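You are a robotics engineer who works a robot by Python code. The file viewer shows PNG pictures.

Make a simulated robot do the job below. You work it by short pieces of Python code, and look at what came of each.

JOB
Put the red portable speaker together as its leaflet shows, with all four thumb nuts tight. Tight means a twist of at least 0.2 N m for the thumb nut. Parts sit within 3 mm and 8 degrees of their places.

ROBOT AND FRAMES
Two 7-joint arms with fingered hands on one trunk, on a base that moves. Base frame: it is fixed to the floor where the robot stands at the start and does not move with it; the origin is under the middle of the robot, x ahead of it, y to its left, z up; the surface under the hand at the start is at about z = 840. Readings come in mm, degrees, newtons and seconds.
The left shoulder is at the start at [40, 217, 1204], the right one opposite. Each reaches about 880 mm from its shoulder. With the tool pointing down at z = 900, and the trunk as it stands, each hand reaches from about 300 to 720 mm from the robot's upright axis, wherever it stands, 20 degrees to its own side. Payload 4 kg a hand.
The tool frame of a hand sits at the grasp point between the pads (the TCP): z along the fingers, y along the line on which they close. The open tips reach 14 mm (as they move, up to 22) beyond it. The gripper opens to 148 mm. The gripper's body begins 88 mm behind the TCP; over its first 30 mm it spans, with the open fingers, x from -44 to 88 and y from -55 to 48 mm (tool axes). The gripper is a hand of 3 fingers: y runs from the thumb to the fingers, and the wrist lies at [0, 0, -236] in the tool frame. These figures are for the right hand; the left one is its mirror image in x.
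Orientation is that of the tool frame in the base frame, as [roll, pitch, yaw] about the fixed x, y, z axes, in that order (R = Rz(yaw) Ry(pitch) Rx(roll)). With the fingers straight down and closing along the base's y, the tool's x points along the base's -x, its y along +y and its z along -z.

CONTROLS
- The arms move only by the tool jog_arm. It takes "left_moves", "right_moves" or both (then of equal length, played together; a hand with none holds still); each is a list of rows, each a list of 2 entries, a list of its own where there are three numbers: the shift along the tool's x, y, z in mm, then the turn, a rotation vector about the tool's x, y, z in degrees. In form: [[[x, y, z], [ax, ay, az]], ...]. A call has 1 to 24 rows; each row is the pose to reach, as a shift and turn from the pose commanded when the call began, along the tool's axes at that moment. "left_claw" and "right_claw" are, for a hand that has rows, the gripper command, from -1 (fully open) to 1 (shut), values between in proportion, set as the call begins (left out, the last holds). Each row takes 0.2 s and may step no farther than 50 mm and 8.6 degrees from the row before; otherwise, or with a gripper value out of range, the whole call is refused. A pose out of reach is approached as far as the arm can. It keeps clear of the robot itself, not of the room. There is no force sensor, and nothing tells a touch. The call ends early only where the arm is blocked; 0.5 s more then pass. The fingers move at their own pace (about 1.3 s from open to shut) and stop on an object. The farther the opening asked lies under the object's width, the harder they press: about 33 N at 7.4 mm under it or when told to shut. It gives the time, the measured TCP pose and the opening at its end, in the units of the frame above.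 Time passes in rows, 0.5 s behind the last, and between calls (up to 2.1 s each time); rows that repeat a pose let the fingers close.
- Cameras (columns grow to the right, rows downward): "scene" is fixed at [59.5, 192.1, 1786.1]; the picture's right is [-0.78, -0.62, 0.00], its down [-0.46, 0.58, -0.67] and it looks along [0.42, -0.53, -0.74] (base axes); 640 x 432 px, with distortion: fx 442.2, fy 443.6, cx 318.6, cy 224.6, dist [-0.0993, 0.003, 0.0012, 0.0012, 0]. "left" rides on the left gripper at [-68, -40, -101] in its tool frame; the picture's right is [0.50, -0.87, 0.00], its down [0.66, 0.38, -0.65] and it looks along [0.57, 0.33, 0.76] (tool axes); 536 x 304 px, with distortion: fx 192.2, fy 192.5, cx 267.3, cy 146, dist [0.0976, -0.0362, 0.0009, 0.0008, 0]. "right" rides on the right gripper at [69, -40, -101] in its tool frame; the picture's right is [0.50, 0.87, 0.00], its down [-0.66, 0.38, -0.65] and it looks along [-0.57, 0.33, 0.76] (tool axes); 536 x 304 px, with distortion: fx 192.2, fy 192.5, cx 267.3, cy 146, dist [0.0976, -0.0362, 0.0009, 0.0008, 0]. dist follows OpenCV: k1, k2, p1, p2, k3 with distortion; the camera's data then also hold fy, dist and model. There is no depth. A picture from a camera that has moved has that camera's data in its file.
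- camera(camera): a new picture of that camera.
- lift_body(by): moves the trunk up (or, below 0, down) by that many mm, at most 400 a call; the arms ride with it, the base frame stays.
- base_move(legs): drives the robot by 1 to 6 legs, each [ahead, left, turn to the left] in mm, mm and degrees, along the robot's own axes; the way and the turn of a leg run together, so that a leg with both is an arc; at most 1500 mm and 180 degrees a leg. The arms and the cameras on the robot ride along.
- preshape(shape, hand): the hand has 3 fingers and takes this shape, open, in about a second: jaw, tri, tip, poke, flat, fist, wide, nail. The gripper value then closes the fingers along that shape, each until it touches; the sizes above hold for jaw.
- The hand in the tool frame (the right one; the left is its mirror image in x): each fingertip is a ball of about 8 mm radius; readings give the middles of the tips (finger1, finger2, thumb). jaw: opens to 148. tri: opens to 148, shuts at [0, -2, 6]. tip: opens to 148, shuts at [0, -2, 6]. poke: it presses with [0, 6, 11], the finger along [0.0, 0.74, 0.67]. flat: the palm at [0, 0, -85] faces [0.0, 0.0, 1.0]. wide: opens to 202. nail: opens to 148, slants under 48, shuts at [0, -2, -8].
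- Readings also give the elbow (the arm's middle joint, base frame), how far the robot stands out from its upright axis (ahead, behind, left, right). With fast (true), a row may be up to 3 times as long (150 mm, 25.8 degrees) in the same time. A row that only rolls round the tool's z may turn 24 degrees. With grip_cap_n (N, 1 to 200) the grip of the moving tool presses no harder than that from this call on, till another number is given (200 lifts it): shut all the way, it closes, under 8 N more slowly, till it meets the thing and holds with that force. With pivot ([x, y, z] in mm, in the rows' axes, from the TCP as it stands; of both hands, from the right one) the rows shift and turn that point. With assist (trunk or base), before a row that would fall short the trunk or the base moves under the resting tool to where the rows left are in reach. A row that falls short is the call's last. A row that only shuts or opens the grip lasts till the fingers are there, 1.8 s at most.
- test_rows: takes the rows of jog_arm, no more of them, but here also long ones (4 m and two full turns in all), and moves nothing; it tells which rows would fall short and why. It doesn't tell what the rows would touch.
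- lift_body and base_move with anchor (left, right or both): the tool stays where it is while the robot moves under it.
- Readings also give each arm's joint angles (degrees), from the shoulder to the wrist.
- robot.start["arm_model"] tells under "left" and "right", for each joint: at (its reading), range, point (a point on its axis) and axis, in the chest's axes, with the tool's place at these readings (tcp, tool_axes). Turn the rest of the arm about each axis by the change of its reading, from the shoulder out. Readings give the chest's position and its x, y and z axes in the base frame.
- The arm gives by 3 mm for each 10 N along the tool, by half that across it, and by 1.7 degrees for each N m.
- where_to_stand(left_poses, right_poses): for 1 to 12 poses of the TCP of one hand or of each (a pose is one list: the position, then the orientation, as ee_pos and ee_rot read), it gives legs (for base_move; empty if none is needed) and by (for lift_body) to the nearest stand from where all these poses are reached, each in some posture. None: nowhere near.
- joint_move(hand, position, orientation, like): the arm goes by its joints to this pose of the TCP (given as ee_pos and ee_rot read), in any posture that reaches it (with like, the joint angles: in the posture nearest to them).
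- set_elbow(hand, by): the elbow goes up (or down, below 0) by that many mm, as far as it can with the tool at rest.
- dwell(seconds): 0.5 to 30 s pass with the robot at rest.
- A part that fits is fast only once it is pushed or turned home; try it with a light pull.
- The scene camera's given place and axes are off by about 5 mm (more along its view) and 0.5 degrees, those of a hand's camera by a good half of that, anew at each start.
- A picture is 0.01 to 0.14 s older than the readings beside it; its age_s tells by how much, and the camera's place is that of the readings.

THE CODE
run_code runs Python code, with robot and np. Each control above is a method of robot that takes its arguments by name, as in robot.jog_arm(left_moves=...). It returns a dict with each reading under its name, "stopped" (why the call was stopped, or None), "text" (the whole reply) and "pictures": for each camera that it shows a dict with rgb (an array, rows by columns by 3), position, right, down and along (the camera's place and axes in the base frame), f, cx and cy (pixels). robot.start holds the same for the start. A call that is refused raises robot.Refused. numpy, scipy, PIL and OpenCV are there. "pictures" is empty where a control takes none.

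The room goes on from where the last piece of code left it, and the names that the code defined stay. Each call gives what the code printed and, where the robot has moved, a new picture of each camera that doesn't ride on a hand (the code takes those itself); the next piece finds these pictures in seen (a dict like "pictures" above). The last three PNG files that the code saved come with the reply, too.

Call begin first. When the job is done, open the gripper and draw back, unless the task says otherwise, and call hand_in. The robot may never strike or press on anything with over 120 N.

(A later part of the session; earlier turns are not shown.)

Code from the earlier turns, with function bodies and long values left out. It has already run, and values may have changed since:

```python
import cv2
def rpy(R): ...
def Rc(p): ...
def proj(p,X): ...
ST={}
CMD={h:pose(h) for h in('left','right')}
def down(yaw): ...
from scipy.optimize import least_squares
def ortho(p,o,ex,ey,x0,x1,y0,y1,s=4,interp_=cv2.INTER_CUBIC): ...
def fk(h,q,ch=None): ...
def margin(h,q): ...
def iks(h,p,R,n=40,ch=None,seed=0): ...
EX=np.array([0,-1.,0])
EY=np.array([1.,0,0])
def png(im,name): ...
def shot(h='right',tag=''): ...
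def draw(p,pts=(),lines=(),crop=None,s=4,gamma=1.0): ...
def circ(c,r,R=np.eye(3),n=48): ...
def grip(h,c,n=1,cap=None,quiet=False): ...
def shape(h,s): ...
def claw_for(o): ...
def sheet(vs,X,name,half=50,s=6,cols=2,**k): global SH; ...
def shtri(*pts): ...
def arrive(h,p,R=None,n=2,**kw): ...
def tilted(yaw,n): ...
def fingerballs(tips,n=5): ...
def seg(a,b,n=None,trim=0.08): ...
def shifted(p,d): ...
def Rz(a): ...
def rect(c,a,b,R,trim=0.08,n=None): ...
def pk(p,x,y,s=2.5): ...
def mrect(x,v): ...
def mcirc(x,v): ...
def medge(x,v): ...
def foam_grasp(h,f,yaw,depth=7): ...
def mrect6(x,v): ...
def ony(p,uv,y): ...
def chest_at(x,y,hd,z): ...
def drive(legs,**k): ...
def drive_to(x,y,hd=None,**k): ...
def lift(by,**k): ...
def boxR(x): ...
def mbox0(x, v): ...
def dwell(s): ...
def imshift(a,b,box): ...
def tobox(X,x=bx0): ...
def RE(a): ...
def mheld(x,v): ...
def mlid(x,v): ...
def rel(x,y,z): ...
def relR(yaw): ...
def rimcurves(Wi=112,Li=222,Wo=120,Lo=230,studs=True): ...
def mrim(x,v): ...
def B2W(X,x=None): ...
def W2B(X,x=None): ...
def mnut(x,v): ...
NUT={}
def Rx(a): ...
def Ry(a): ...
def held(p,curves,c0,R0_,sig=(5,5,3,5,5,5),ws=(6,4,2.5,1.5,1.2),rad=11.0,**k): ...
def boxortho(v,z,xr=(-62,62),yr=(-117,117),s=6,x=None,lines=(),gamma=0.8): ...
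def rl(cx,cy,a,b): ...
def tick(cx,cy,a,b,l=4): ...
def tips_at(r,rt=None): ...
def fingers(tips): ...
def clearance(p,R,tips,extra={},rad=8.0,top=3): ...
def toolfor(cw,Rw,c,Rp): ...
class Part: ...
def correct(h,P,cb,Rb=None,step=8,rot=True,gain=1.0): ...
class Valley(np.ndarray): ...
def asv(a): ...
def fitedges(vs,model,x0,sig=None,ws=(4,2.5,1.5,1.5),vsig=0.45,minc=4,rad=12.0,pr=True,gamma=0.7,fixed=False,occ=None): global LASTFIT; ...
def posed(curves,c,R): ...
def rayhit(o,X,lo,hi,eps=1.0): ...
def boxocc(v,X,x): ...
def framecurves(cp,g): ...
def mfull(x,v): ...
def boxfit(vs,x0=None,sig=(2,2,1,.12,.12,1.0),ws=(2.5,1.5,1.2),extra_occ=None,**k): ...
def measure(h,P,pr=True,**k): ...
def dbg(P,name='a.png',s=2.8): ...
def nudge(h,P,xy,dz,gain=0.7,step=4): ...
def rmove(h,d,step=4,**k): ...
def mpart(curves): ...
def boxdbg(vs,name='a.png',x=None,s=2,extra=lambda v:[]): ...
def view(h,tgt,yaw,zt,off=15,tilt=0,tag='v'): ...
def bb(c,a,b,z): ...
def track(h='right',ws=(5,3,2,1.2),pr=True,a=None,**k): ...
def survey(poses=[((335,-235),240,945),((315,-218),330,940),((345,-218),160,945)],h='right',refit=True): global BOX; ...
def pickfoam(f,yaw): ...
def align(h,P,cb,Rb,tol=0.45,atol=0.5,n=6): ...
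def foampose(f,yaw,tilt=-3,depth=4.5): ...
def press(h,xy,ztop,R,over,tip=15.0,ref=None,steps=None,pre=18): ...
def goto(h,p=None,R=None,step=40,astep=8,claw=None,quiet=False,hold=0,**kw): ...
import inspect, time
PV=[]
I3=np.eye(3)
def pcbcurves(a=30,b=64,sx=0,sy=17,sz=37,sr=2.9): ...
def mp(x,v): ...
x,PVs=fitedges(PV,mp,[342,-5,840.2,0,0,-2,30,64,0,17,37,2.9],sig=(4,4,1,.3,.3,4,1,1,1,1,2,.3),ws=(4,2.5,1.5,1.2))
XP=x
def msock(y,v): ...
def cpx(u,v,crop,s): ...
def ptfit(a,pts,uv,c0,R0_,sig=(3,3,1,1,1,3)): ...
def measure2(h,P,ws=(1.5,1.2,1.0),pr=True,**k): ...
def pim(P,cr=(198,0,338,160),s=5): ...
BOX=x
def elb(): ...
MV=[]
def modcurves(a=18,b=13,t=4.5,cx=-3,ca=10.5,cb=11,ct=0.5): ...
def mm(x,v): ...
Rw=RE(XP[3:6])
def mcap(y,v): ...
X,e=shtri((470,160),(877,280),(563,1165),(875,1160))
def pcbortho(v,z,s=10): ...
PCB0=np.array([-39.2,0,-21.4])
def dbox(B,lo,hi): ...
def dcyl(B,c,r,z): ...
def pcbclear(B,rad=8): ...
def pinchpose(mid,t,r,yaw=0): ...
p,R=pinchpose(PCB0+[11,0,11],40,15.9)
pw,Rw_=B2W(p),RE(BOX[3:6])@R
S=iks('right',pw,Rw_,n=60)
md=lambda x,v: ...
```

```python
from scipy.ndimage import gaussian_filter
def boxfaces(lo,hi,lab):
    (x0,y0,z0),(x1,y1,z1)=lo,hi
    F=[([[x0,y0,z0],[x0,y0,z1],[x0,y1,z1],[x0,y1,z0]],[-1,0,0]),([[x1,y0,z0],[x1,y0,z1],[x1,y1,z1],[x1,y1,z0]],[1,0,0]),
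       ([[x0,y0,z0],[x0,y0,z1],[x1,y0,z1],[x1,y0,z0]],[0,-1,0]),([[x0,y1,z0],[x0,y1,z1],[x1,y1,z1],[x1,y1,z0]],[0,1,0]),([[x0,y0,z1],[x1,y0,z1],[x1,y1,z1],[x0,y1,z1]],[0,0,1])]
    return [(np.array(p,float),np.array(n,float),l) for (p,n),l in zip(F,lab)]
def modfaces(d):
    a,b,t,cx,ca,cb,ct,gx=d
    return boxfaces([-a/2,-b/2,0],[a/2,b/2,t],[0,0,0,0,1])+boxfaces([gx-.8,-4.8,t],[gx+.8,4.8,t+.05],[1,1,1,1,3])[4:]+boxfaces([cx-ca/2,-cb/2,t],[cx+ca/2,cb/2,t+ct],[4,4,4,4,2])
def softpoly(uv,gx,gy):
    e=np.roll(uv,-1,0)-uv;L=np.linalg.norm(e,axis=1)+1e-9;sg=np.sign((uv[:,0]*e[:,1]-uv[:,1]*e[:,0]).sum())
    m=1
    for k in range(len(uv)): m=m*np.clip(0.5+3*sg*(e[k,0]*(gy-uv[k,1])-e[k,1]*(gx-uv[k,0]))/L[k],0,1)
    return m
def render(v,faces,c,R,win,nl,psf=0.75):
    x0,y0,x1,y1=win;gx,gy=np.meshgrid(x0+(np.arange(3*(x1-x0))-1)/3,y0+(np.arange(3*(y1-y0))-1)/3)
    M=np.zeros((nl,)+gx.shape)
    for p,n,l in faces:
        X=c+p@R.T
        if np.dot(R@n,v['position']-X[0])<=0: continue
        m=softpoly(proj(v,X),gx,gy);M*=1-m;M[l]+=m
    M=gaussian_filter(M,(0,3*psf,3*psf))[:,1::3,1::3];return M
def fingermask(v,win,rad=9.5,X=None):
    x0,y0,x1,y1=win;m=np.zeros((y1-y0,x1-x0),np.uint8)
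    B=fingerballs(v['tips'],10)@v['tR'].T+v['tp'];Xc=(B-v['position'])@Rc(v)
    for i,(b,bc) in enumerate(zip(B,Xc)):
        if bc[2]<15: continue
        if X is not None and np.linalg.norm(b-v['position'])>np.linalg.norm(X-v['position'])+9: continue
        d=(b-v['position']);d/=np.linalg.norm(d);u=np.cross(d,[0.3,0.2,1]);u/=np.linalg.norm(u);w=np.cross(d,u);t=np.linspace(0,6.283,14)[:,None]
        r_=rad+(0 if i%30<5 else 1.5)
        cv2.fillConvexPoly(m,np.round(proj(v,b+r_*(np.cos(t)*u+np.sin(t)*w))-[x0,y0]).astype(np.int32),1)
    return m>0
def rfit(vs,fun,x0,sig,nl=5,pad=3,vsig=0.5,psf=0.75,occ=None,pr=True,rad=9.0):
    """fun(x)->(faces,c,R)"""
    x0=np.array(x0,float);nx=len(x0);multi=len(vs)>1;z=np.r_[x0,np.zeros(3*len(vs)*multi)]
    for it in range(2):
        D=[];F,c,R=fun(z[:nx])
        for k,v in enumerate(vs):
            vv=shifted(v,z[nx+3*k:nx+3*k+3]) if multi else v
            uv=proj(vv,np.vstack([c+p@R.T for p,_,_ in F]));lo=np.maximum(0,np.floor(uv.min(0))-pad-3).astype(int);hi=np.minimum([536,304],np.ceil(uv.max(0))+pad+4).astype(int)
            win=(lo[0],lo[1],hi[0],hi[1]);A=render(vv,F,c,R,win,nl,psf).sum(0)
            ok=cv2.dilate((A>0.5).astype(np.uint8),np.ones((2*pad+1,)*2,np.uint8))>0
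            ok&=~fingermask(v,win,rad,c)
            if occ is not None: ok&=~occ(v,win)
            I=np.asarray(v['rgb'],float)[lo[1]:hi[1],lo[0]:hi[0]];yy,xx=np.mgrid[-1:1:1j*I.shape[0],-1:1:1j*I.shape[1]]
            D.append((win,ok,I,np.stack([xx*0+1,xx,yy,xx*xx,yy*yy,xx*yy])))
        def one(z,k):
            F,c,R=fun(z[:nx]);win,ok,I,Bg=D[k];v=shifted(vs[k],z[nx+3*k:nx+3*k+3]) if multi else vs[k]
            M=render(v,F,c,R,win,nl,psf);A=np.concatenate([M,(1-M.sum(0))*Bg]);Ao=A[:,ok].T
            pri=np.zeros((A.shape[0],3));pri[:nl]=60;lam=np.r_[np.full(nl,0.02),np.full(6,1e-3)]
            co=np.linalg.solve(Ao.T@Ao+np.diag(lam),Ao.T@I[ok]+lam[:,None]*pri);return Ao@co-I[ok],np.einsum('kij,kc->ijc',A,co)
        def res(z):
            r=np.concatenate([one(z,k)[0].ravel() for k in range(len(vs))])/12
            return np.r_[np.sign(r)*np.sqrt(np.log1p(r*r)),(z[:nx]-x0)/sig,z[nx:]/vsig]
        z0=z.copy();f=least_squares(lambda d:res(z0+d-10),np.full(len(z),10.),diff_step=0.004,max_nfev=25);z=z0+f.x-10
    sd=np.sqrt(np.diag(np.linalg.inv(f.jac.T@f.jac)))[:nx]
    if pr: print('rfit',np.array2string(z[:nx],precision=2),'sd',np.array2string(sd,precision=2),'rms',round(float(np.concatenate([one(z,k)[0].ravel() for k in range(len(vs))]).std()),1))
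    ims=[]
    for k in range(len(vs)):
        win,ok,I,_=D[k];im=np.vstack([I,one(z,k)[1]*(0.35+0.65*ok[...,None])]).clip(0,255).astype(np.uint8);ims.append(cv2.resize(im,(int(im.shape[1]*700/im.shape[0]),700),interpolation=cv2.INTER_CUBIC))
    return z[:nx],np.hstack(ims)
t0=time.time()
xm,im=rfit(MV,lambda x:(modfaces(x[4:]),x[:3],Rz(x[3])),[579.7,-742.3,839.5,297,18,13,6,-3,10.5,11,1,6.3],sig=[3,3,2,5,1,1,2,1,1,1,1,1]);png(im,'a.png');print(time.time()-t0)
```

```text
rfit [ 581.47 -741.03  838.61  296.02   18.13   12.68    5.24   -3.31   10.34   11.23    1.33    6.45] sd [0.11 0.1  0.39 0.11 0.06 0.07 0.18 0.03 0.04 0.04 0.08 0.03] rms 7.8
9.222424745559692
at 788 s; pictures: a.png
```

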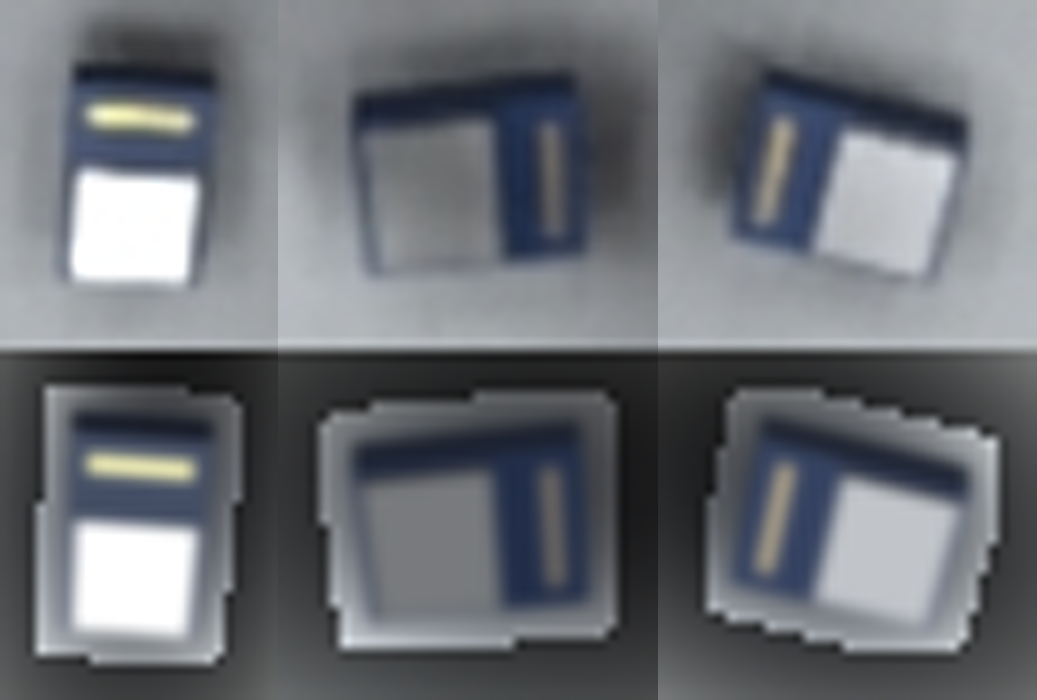

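```python
MODD=[18,13,5.2,-3.3,10.4,11.2,1.3,6.45];MODF=modfaces(MODD)
h='right';R=down(xm[3]-180);c=xm[:3]+Rz(xm[3]+90)@[1.5,0,0]
goto(h,[c[0],c[1],905],R,quiet=True);print(ST['right_joint angles'],elb())
grip(h,claw_for(30),n=3,cap=5)
a=arrive(h,[c[0],c[1],872],R,n=1,step=10)
def modflat(a,x0,sig=(3,3,.3,3),**k): return rfit([a],lambda x:(MODF,x[:3],Rz(x[3])),x0,sig=sig,**k)
x,im=modflat(a,xm[:4]);png(im,'b.png')
png(draw(a,crop=(148,10,388,230),s=4,gamma=.8),'a.png');print((x[:3]-a['tp'])@a['tR'])
```

```text
[97.1, 105.2, -99.4, 80.9, -124.7, 105.3, 136.4] 109
right jaw claw 0.595 open 31.2 [[19.2, 11.1, 6.1], [-19.7, 11.5, 5.5], [0.2, -23.0, 4.8]]
arrive right [ 582.6 -739.8  872.1] err [-0.2  0.5  0.1] [-0.1 -0.1 -0. ] q [  98.  105. -107.   80. -120.   97.  140.]
rfit [ 581.61 -742.41  839.29  296.16] sd [0.1  0.07 0.19 0.29] rms 7.9
[-1.8 -2.  32.8]
at 795 s; pictures: scene, b.png, a.png
```

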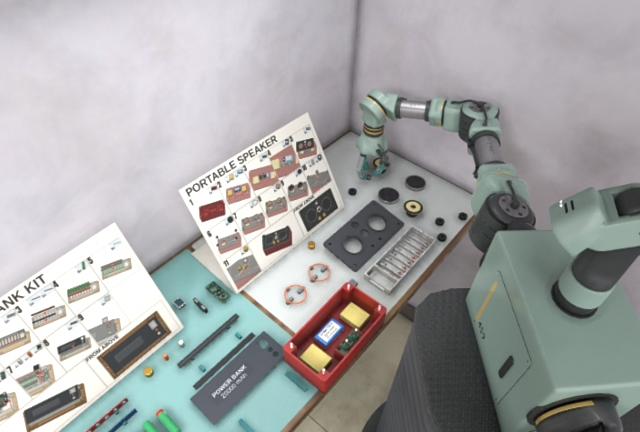

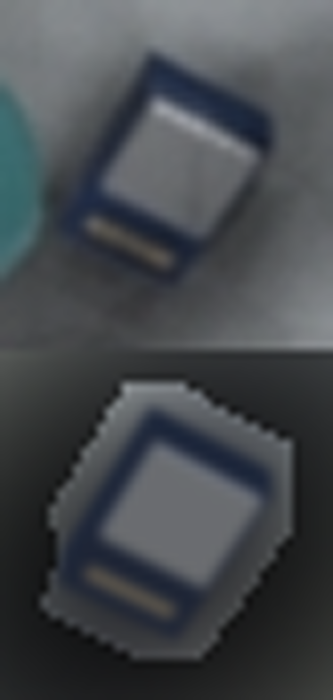

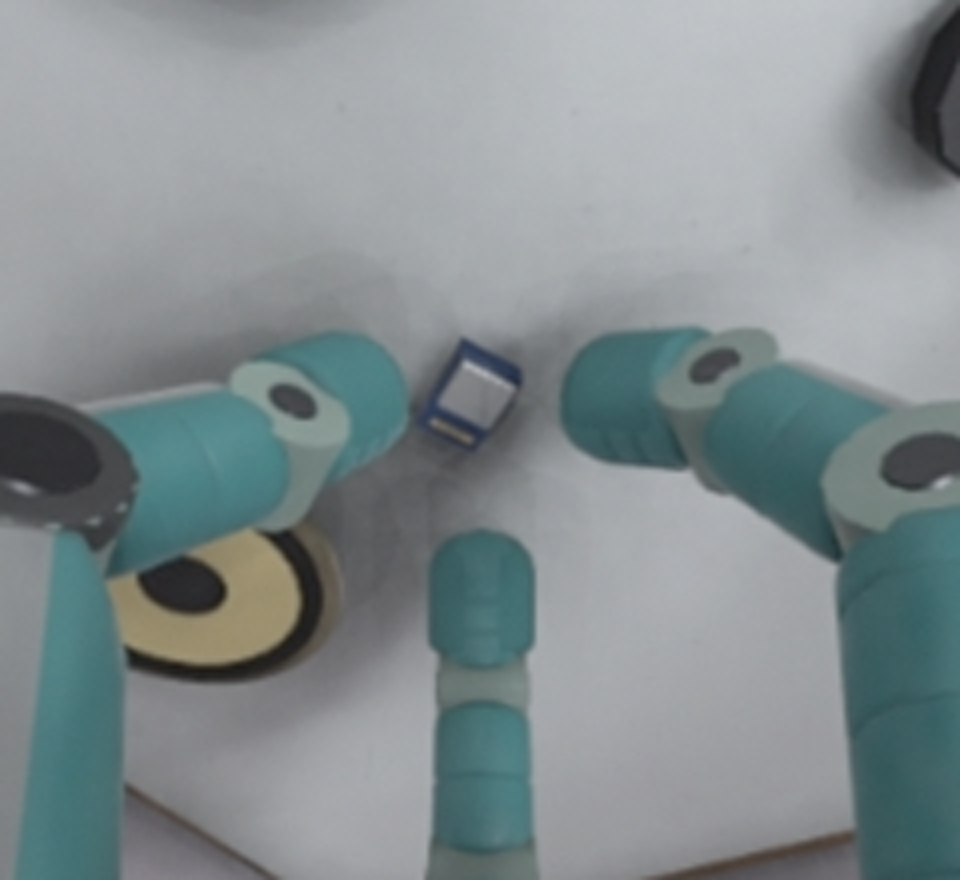

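```python
d=a['tR']@[-1.6,-0.5,0];goto(h,CMD[h][0]+[d[0],d[1],-18.5],step=5,quiet=True)
a=shot(h);x,im=modflat(a,x);print((x[:3]-a['tp'])@a['tR'],a['tp'],a['tp']-CMD[h][0],a['tips'].tolist())
png(draw(a,crop=(198,40,338,180),s=6,gamma=.8),'a.png')
```

```text
rfit [ 580.99 -742.39  839.65  296.11] sd [0.11 0.08 0.19 0.32] rms 7.8
[-0.8 -1.1 15.5] [ 581.7 -741.2  855.2] [-1.4  0.9  1.7] [[20.5, 10.7, 5.9], [-19.7, 11.5, 5.5], [0.0, -22.9, 6.1]]
at 796 s; pictures: scene, a.png
```

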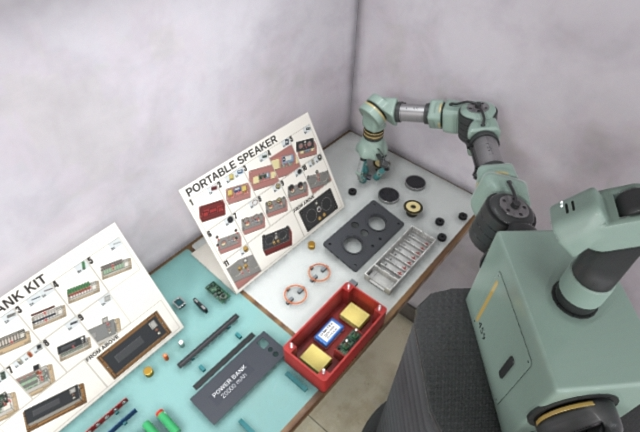

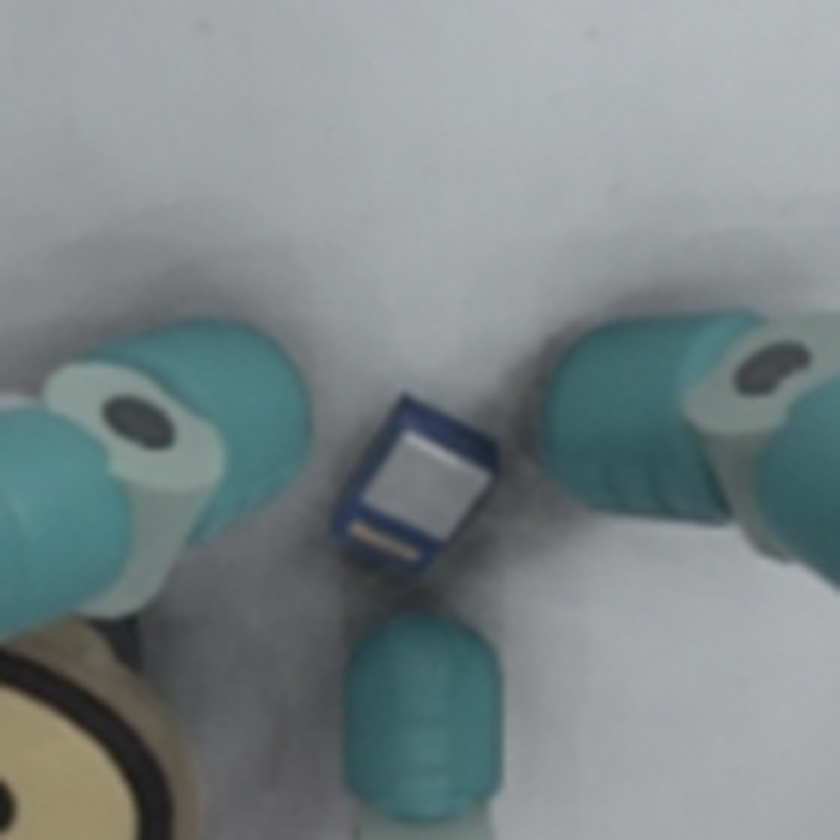

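```python
grip(h,1,n=3,cap=5)
a=shot(h);i1=draw(a,crop=(218,60,318,160),s=7,gamma=.8);print(a['tp']-CMD[h][0])
goto(h,CMD[h][0]+[0,0,10],step=4,quiet=True)
b=shot(h);i2=draw(b,crop=(218,60,318,160),s=7,gamma=.8);print(b['tips'].tolist(),b['opening']);png(np.hstack([i1,i2]),'a.png')
```

```text
right jaw claw 1 open 12.9 [[12.1, 6.9, 6.3], [-13.1, 7.6, 6.3], [0.1, -14.2, 5.4]]
[-1.2  0.9  1.9]
[[5.6, 4.1, 3.5], [-8.4, 6.2, 3.8], [0.4, -11.1, 3.7]] 11.7
at 799 s; pictures: scene, a.png
```

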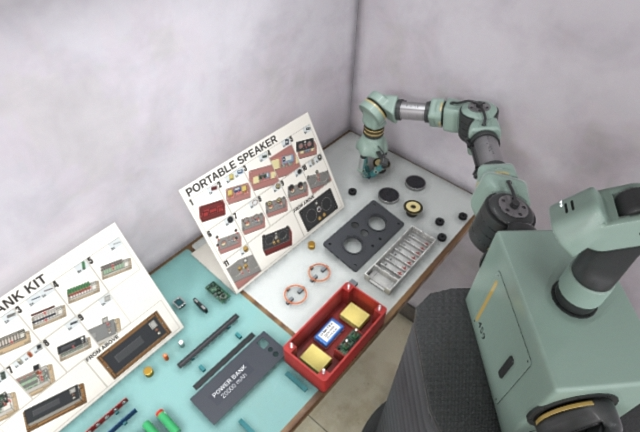

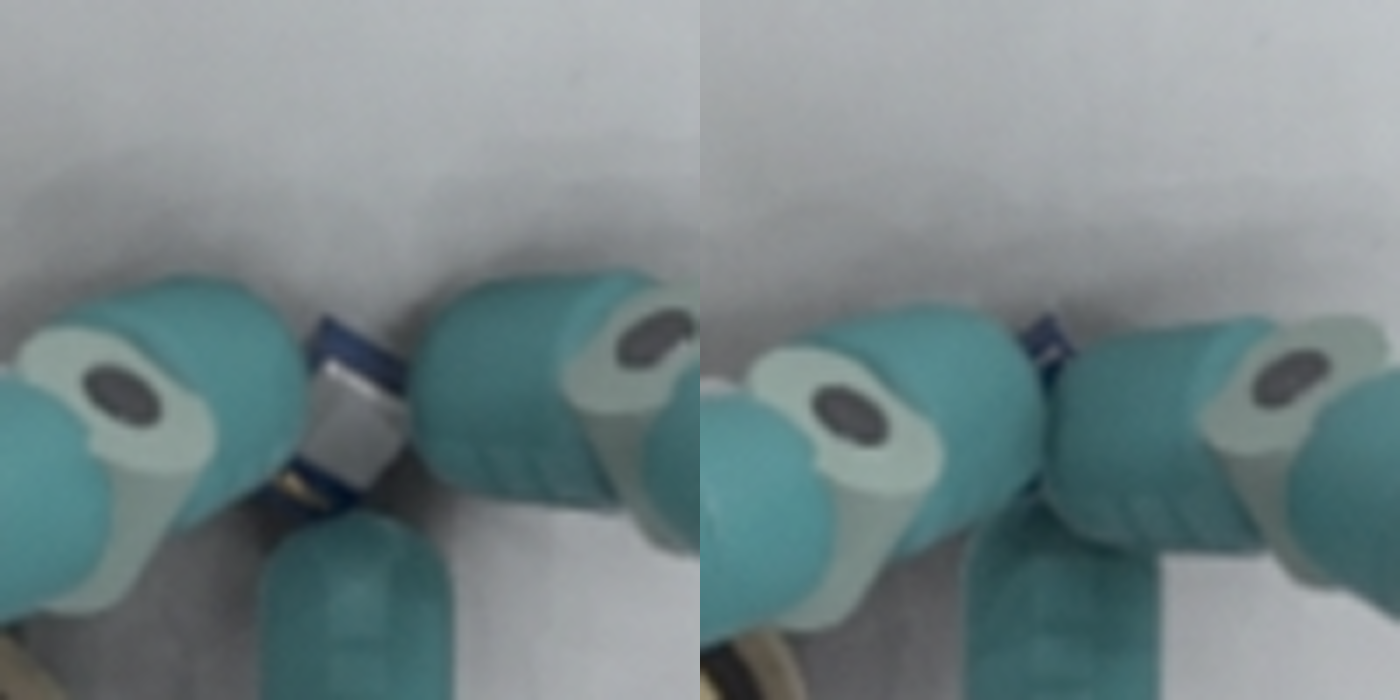

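```python
grip(h,claw_for(28),n=3)
a=shot(h);x,im=modflat(a,x);print((x[:3]-a['tp'])@a['tR'],a['tp']-CMD[h][0])
z0=CMD[h][0].copy()
for dz in (-7,-9,-10,-11,-12,-13):
    goto(h,z0+[0,0,dz],step=3,quiet=True);a=shot(h);x,im=modflat(a,x,sig=(2,2,1,2),pr=False)
    print(dz,'cmd',CMD[h][0][2].round(1),'tcp',a['tp'][2].round(1),'mod in tool',(x[:3]-a['tp'])@a['tR'],a['tips'][:,2])
png(draw(a,crop=(198,40,338,180),s=6,gamma=.8),'a.png')
```

```text
right jaw claw 0.622 open 28.2 [[18.7, 10.5, 6.1], [-18.5, 10.5, 5.8], [-0.7, -22.1, 5.5]]
rfit [ 580.42 -745.26  839.21  271.01] sd [0.12 0.09 0.22 0.34] rms 5.9
[-3.  -3.3 23.8] [-1.   0.9 -0.5]
-7 cmd 856.5 tcp 855.1 mod in tool [-3.3 -3.  16.2] [6.1 5.8 5.5]
-9 cmd 854.5 tcp 855.6 mod in tool [-3.  -3.1 15.6] [6.1 5.8 5.5]
-10 cmd 853.5 tcp 855.5 mod in tool [-3.  -3.2 15.4] [6.1 5.8 5.5]
-11 cmd 852.5 tcp 855.4 mod in tool [-2.9 -3.3 15.1] [4.6 5.8 5.5]
-12 cmd 851.5 tcp 854.7 mod in tool [-3.5 -3.7 15.4] [6.1 5.4 5.5]
-13 cmd 850.5 tcp 855.1 mod in tool [-3.5 -3.9 15.5] [6.1 5.4 5.5]
at 804 s; pictures: scene, a.png
```

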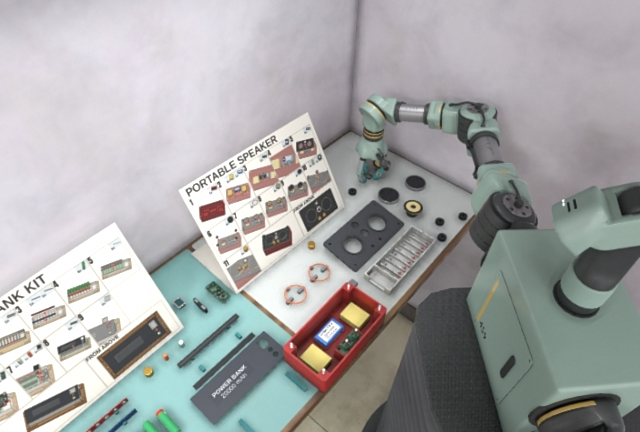

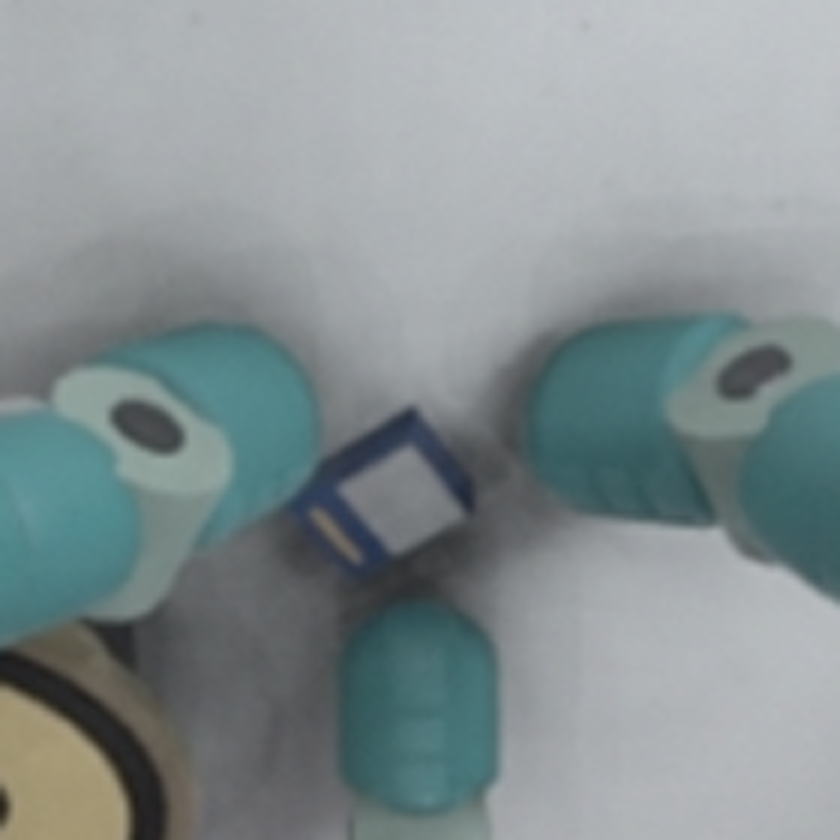

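```python
goto(h,[x[0],x[1],900],step=12,quiet=True)
R=down(x[3]+90);goto(h,None,R,quiet=True);print(ST['right_joint angles'],elb())
c=x[:3]+Rz(x[3])@[-1,0,0]
a=arrive(h,[c[0],c[1],866],R,n=1,step=10)
x,im=modflat(a,x,sig=(2,2,.5,2));t=(x[:3]-a['tp'])@a['tR'];print(t,rpy(a['tR'].T@Rz(x[3])))
d=a['tR']@[t[0],t[1]-1,0];goto(h,CMD[h][0]+[d[0],d[1],-(t[2]-15.6)],step=4,quiet=True)
a=shot(h);x,im=modflat(a,x,sig=(2,2,.5,2));print((x[:3]-a['tp'])@a['tR'],a['tp']-CMD[h][0])
png(draw(a,crop=(198,40,338,180),s=6,gamma=.8),'a.png')
```

```text
[61.5, 105.5, -79.5, 79.7, -105.0, 88.7, -103.6] 118
arrive right [ 581.1 -743.6  866.8] err [0.4 1.1 0.8] [ 0.1 -0.2 -0.2] q [  62.  104.  -85.   79. -102.   81. -100.]
rfit [ 580.43 -746.03  839.68  270.9 ] sd [0.11 0.07 0.2  0.33] rms 5.4
[-0.8  2.5 27.1] [179.8   0.1  89.5]
rfit [ 580.1  -746.69  838.93  270.13] sd [0.09 0.06 0.16 0.32] rms 6.7
[-0.3 -0.  15.4] [ 0.4 -0.6 -0.2]
at 815 s; pictures: scene, a.png
```

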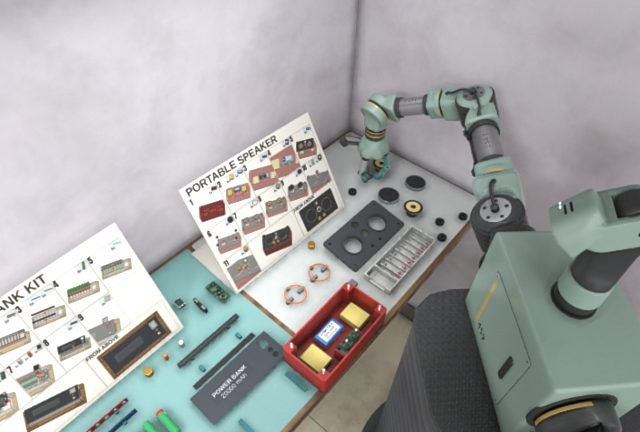

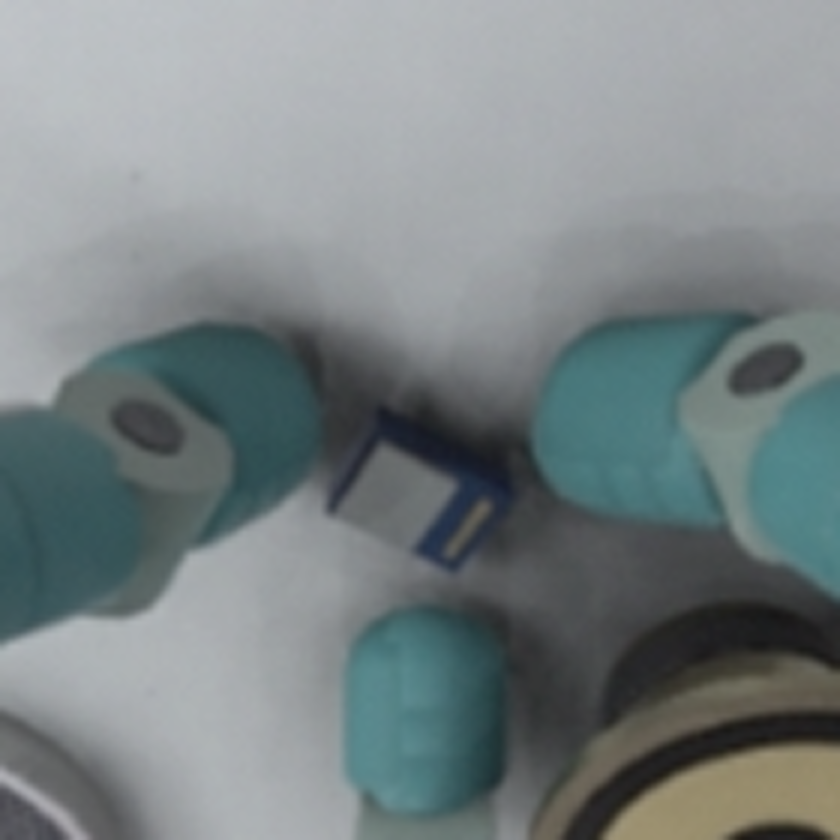

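```python
grip(h,claw_for(9),n=4,cap=3)
a=shot(h);i1=draw(a,crop=(218,60,318,160),s=5,gamma=.8)
goto(h,CMD[h][0]+[0,0,6],step=3,quiet=True)
b=shot(h);i2=draw(b,crop=(218,60,318,160),s=5,gamma=.8);print(b['tips'].tolist(),b['opening'])
dwell(2)
b=shot(h);i3=draw(b,crop=(218,60,318,160),s=5,gamma=.8);print(b['tips'].tolist(),b['opening']);png(np.hstack([i1,i2,i3]),'a.png')
```

```text
right jaw claw 0.878 open 11.6 [[12.5, 6.2, 6.1], [-12.2, 7.9, 5.2], [-0.4, -11.9, 5.1]]
[[10.2, 5.0, 4.8], [-10.3, 4.4, 5.3], [0.1, -9.2, 5.1]] 10.7
[[10.8, 7.3, 5.8], [-10.7, 5.9, 5.7], [0.1, -13.5, 5.4]] 10.2
at 820 s; pictures: scene, a.png
```

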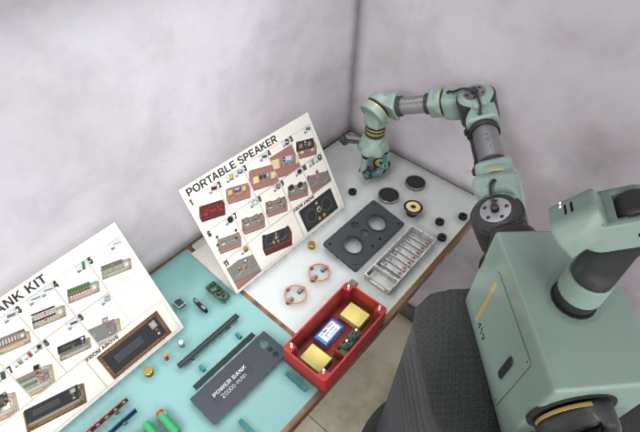

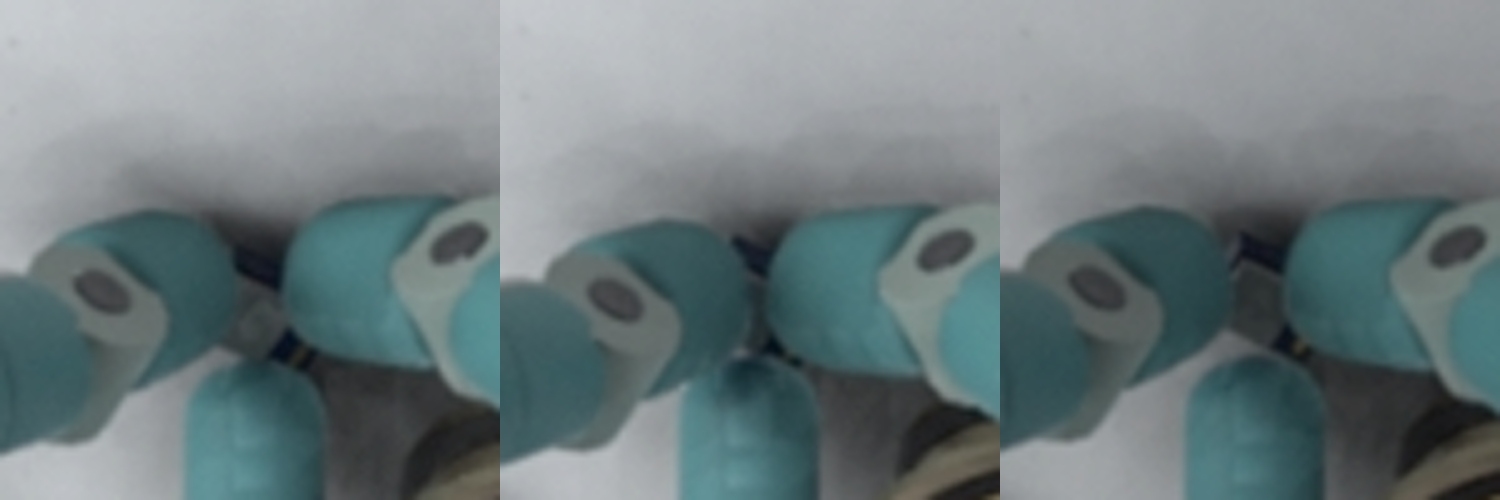

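```python
for dz in (0,3,6):
    y,im=rfit([b],lambda y:(MODF,y[:3],RE(y[3:6])),[x[0],x[1],x[2]+dz,0,0,x[3]],sig=(1.5,1.5,3,8,8,5),rad=7.5,pad=2)
print(b['tp'])
png(im,'b.png')
png(np.hstack([draw(b,lines=[x[:3]+[0,0,dz]+np.vstack([p,p[:1]])@Rz(x[3]).T for p,n,l in MODF if n[2]>0],crop=(238,80,298,140),s=12,gamma=.6) for dz in (0,6)]),'a.png')
```

```text
rfit [ 581.36 -750.43  840.36    7.22  -12.29  275.1 ] sd [0.27 0.2  0.47 1.67 1.52 1.11] rms 8.1
rfit [ 579.7  -749.22  837.17   11.36  -13.92  270.84] sd [0.52 0.34 0.87 2.11 3.38 1.72] rms 9.4
rfit [ 582.57 -749.63  842.47    8.28  -12.    274.31] sd [0.51 0.29 0.81 1.96 1.42 0.99] rms 8.2
[ 580.8 -745.6  860.5]
at 820 s; pictures: b.png, a.png
```

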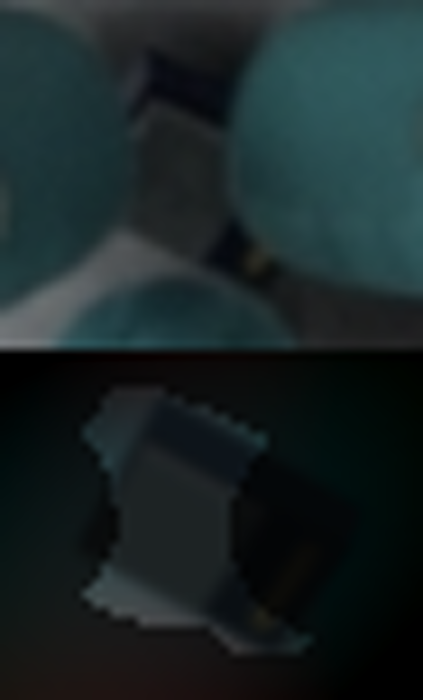

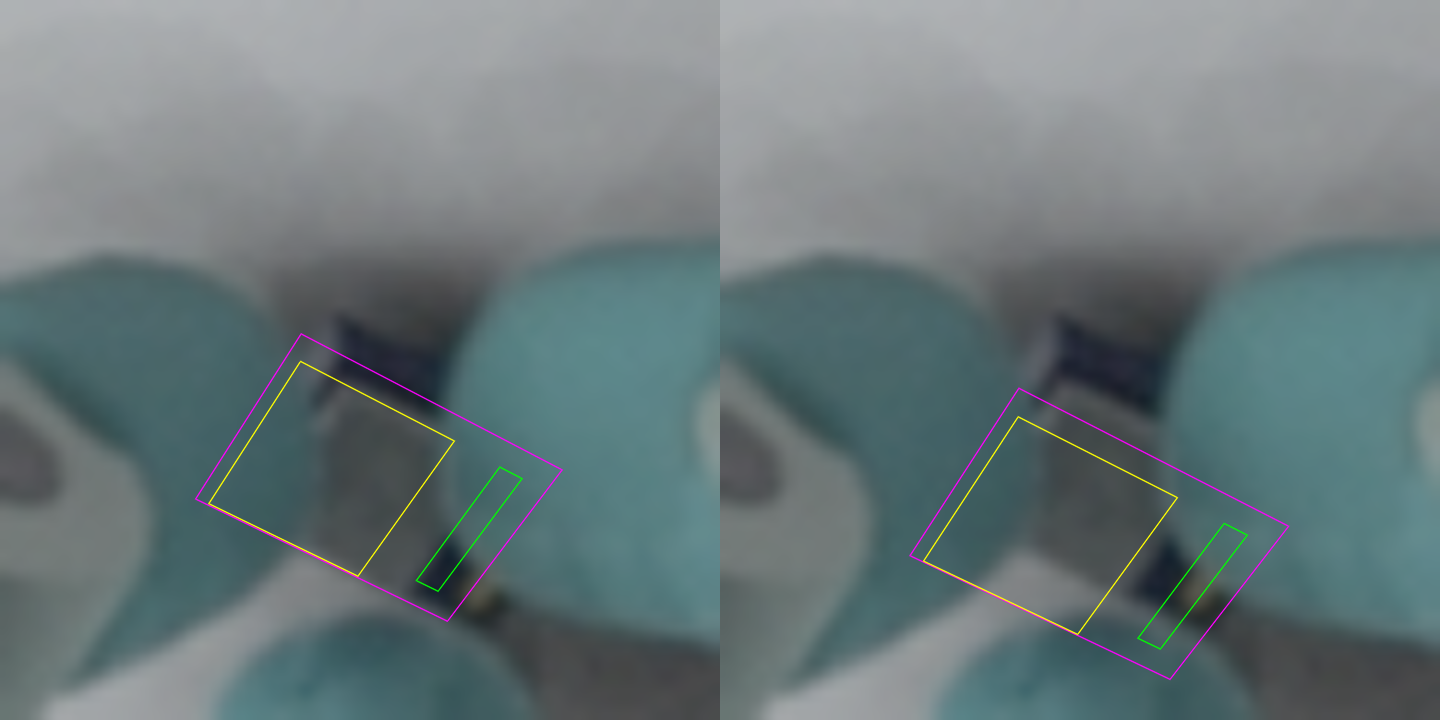

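```python
goto(h,CMD[h][0]+[0,0,-4],step=3,quiet=True);grip(h,claw_for(28),n=3,cap=5)
goto(h,CMD[h][0]+[0,0,12],step=6,quiet=True)
a=shot(h);x,im=modflat(a,[x[0],x[1]-3,839.2,x[3]],sig=(3,3,.3,8));i1=draw(a,crop=(198,40,338,180),s=5,gamma=.7)
goto(h,[x[0],x[1],905],step=15,quiet=True);shape(h,'nail')
for c in (0,0.3,0.5,0.6,0.7,0.8):
    grip(h,c,n=3,cap=5)
a=shot(h);png(np.hstack([i1,draw(a,crop=(198,40,338,180),s=5,gamma=.7)]),'a.png')
```

```text
right jaw claw 0.622 open 28.9 [[19.4, 11.5, 6.8], [-19.7, 11.0, 6.1], [0.4, -21.6, 5.5]]
rfit [ 580.93 -750.06  839.13  272.  ] sd [0.12 0.07 0.2  0.29] rms 6.4
right nail claw 0 open 72.5 [[38.8, 22.1, 5.5], [-39.1, 22.5, 6.0], [-0.1, -45.3, 6.6]]
right nail claw 0.3 open 51.2 [[28.9, 17.0, -6.2], [-29.0, 17.0, -5.2], [0.0, -34.1, -6.2]]
right nail claw 0.5 open 38.4 [[23.4, 13.8, -8.2], [-23.9, 14.0, -8.6], [0.3, -25.7, -8.7]]
right nail claw 0.6 open 29.3 [[19.4, 10.4, -9.0], [-20.1, 10.8, -8.2], [0.3, -23.0, -7.5]]
right nail claw 0.7 open 22.6 [[17.6, 9.9, -7.8], [-16.6, 10.2, -7.4], [-0.3, -18.9, -7.7]]
right nail claw 0.8 open 15.1 [[12.7, 6.7, -8.3], [-12.6, 8.2, -8.9], [0.1, -15.5, -8.8]]
at 834 s; pictures: scene, a.png
```

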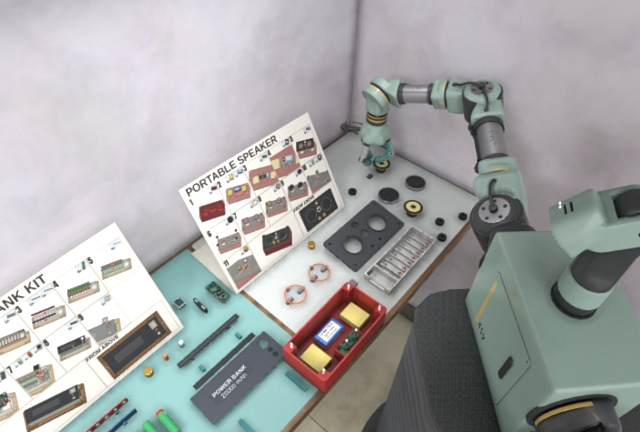

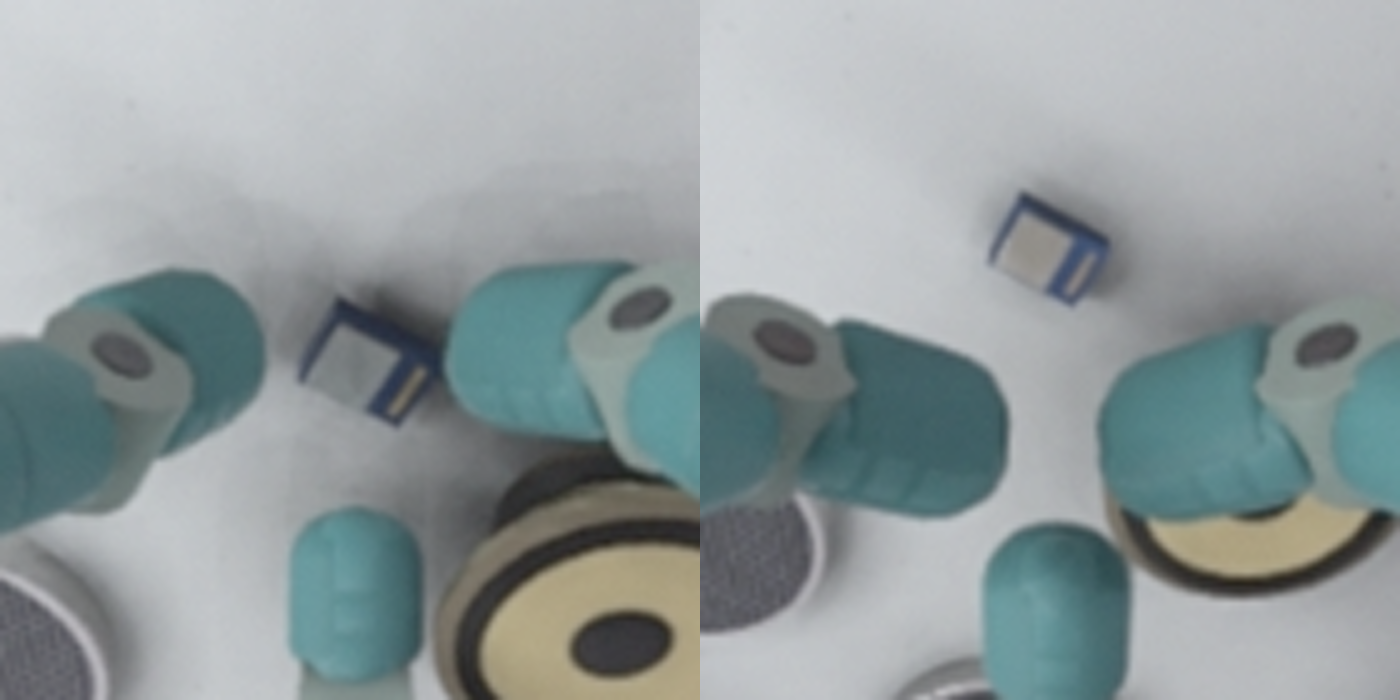

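```python
grip(h,0.62,n=3)
R=down(x[3]+90-10);c=x[:3]+Rz(x[3])@[-0.5,0,0]
a=arrive(h,[c[0],c[1],862],R,n=1,step=10)
x,im=modflat(a,x,sig=(2,2,.5,2));t=(x[:3]-a['tp'])@a['tR'];print(t)
d=a['tR']@[t[0],t[1]-0.5,0];z0=CMD[h][0]+[d[0],d[1],-t[2]]
i1=draw(a,crop=(168,20,368,220),s=4,gamma=.7)
for dz in (7,4,2.5,1):
    goto(h,z0+[0,0,dz],step=4,quiet=True);a=shot(h);x,im=modflat(a,x,sig=(2,2,1,2),pr=False)
    print(dz,'lag',a['tp']-CMD[h][0],'mod in tool',(x[:3]-a['tp'])@a['tR'],a['tips'][:,2])
png(np.hstack([i1,draw(a,crop=(168,20,368,220),s=4,gamma=.7)]),'a.png')
```

```text
right nail claw 0.62 open 27.5 [[18.9, 11.2, -7.8], [-18.7, 11.2, -7.7], [0.8, -23.1, -8.0]]
arrive right [ 579.9 -749.9  862.8] err [-1.1 -0.3  0.8] [-0.2  0.2  0.1] q [  59.  104.  -84.   78. -100.   80.  -93.]
rfit [ 579.68 -749.95  838.96  272.84] sd [0.14 0.06 0.23 0.26] rms 7.9
[-0.1  0.  23.8]
7 lag [-0.7  0.4 -0.5] mod in tool [-0.3  0.9  6. ] [-7.8 -7.7 -8. ]
4 lag [-1.1 -0.1 -0.1] mod in tool [0.6 0.3 1.9] [-7.8 -7.7 -8. ]
2.5 lag [-1.4 -0.5 -0.6] mod in tool [-0.2 -0.2  0.8] [-7.8 -7.7 -8. ]
1 lag [-0.1  0.3  1.1] mod in tool [-0.5  0.7 -0.4] [-7.8 -7.7 -8. ]
at 840 s; pictures: scene, a.png
```

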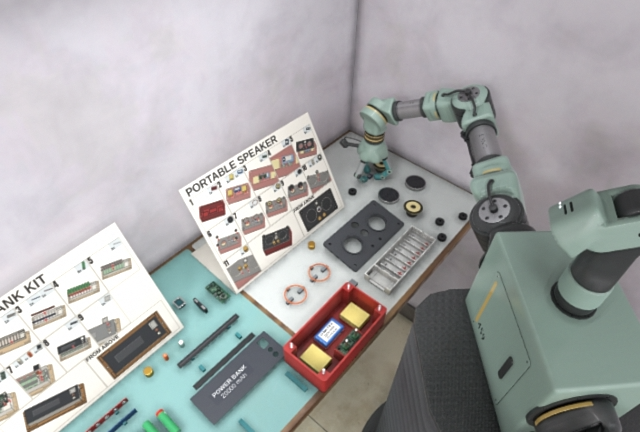

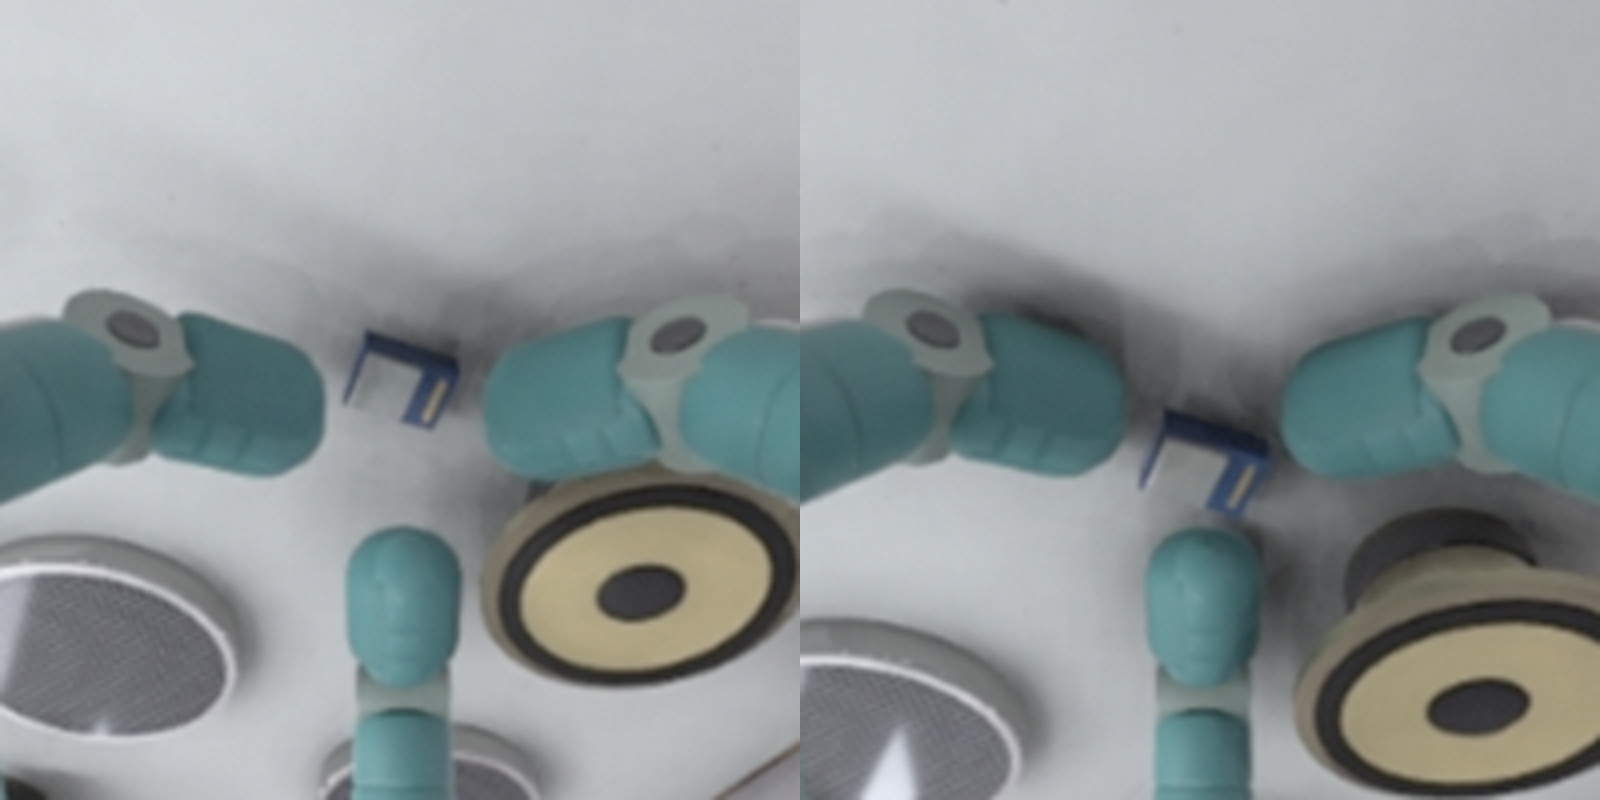

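```python
grip(h,1,n=2,cap=5)
cr=(218,80,318,180)
a=shot(h);i1=draw(a,crop=cr,s=5,gamma=.7);print(a['tp']-CMD[h][0])
goto(h,CMD[h][0]+[0,0,8],step=8,quiet=True)
b=shot(h);i2=draw(b,crop=cr,s=5,gamma=.7);print(b['tips'].tolist(),b['opening'])
dwell(2)
b=shot(h);i3=draw(b,crop=cr,s=5,gamma=.7);print(b['tips'].tolist(),b['opening']);png(np.hstack([i1,i2,i3]),'a.png')
```

```text
right nail claw 1 open 14.5 [[13.3, 6.2, -8.7], [-12.7, 7.2, -8.2], [0.0, -13.6, -8.5]]
[-0.3 -0.   1. ]
[[13.3, 6.2, -8.7], [-12.7, 7.2, -8.2], [0.0, -13.6, -8.5]] 14.0
[[11.7, 5.6, -8.0], [-14.1, 7.7, -8.4], [0.0, -13.6, -8.5]] 14.1
at 844 s; pictures: scene, a.png
```

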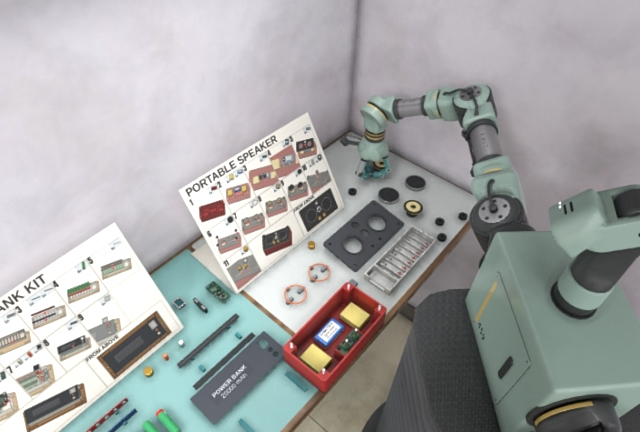

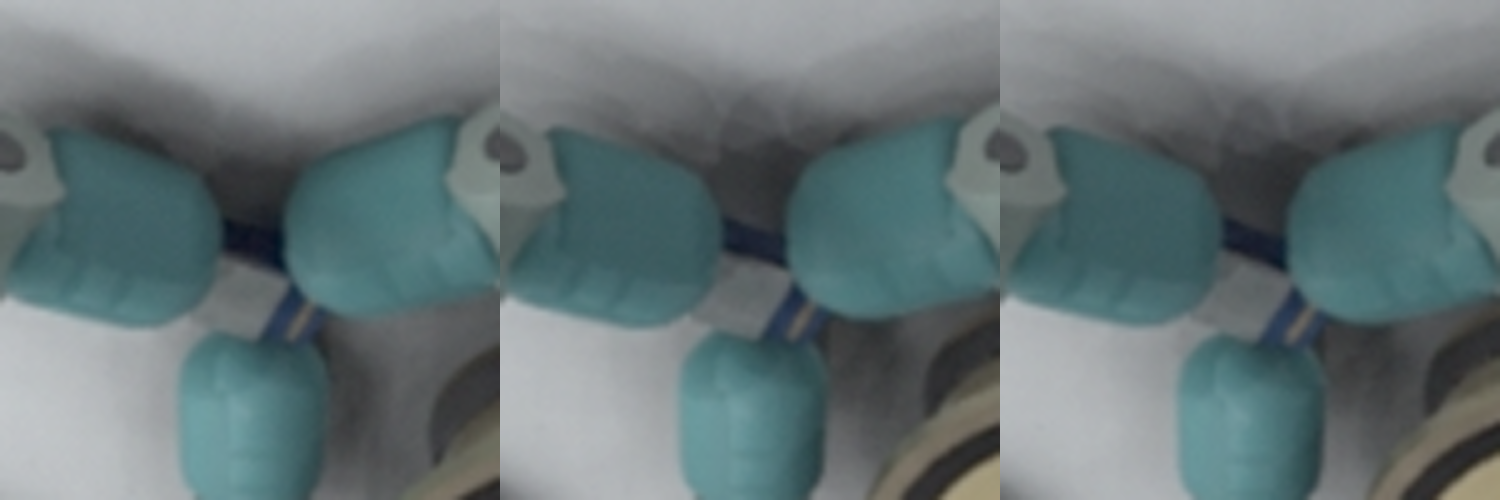

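```python
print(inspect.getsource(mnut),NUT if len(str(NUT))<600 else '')
goto(h,[CMD[h][0][0],CMD[h][0][1],882],step=8,quiet=True)
goto(h,[572,-655,878],down(301),step=15,quiet=True)
a=shot(h);print(a['tips'].tolist());png(draw(a,lines=[circ([578.6,-650,852],12.5)],crop=(188,40,348,200),s=6,gamma=.6),'a.png')
```

```text
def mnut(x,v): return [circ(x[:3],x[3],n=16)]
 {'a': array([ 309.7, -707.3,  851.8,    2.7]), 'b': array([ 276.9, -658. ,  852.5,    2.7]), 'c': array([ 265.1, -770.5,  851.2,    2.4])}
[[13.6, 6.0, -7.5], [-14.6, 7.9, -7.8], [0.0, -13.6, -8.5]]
at 847 s; pictures: scene, a.png
```

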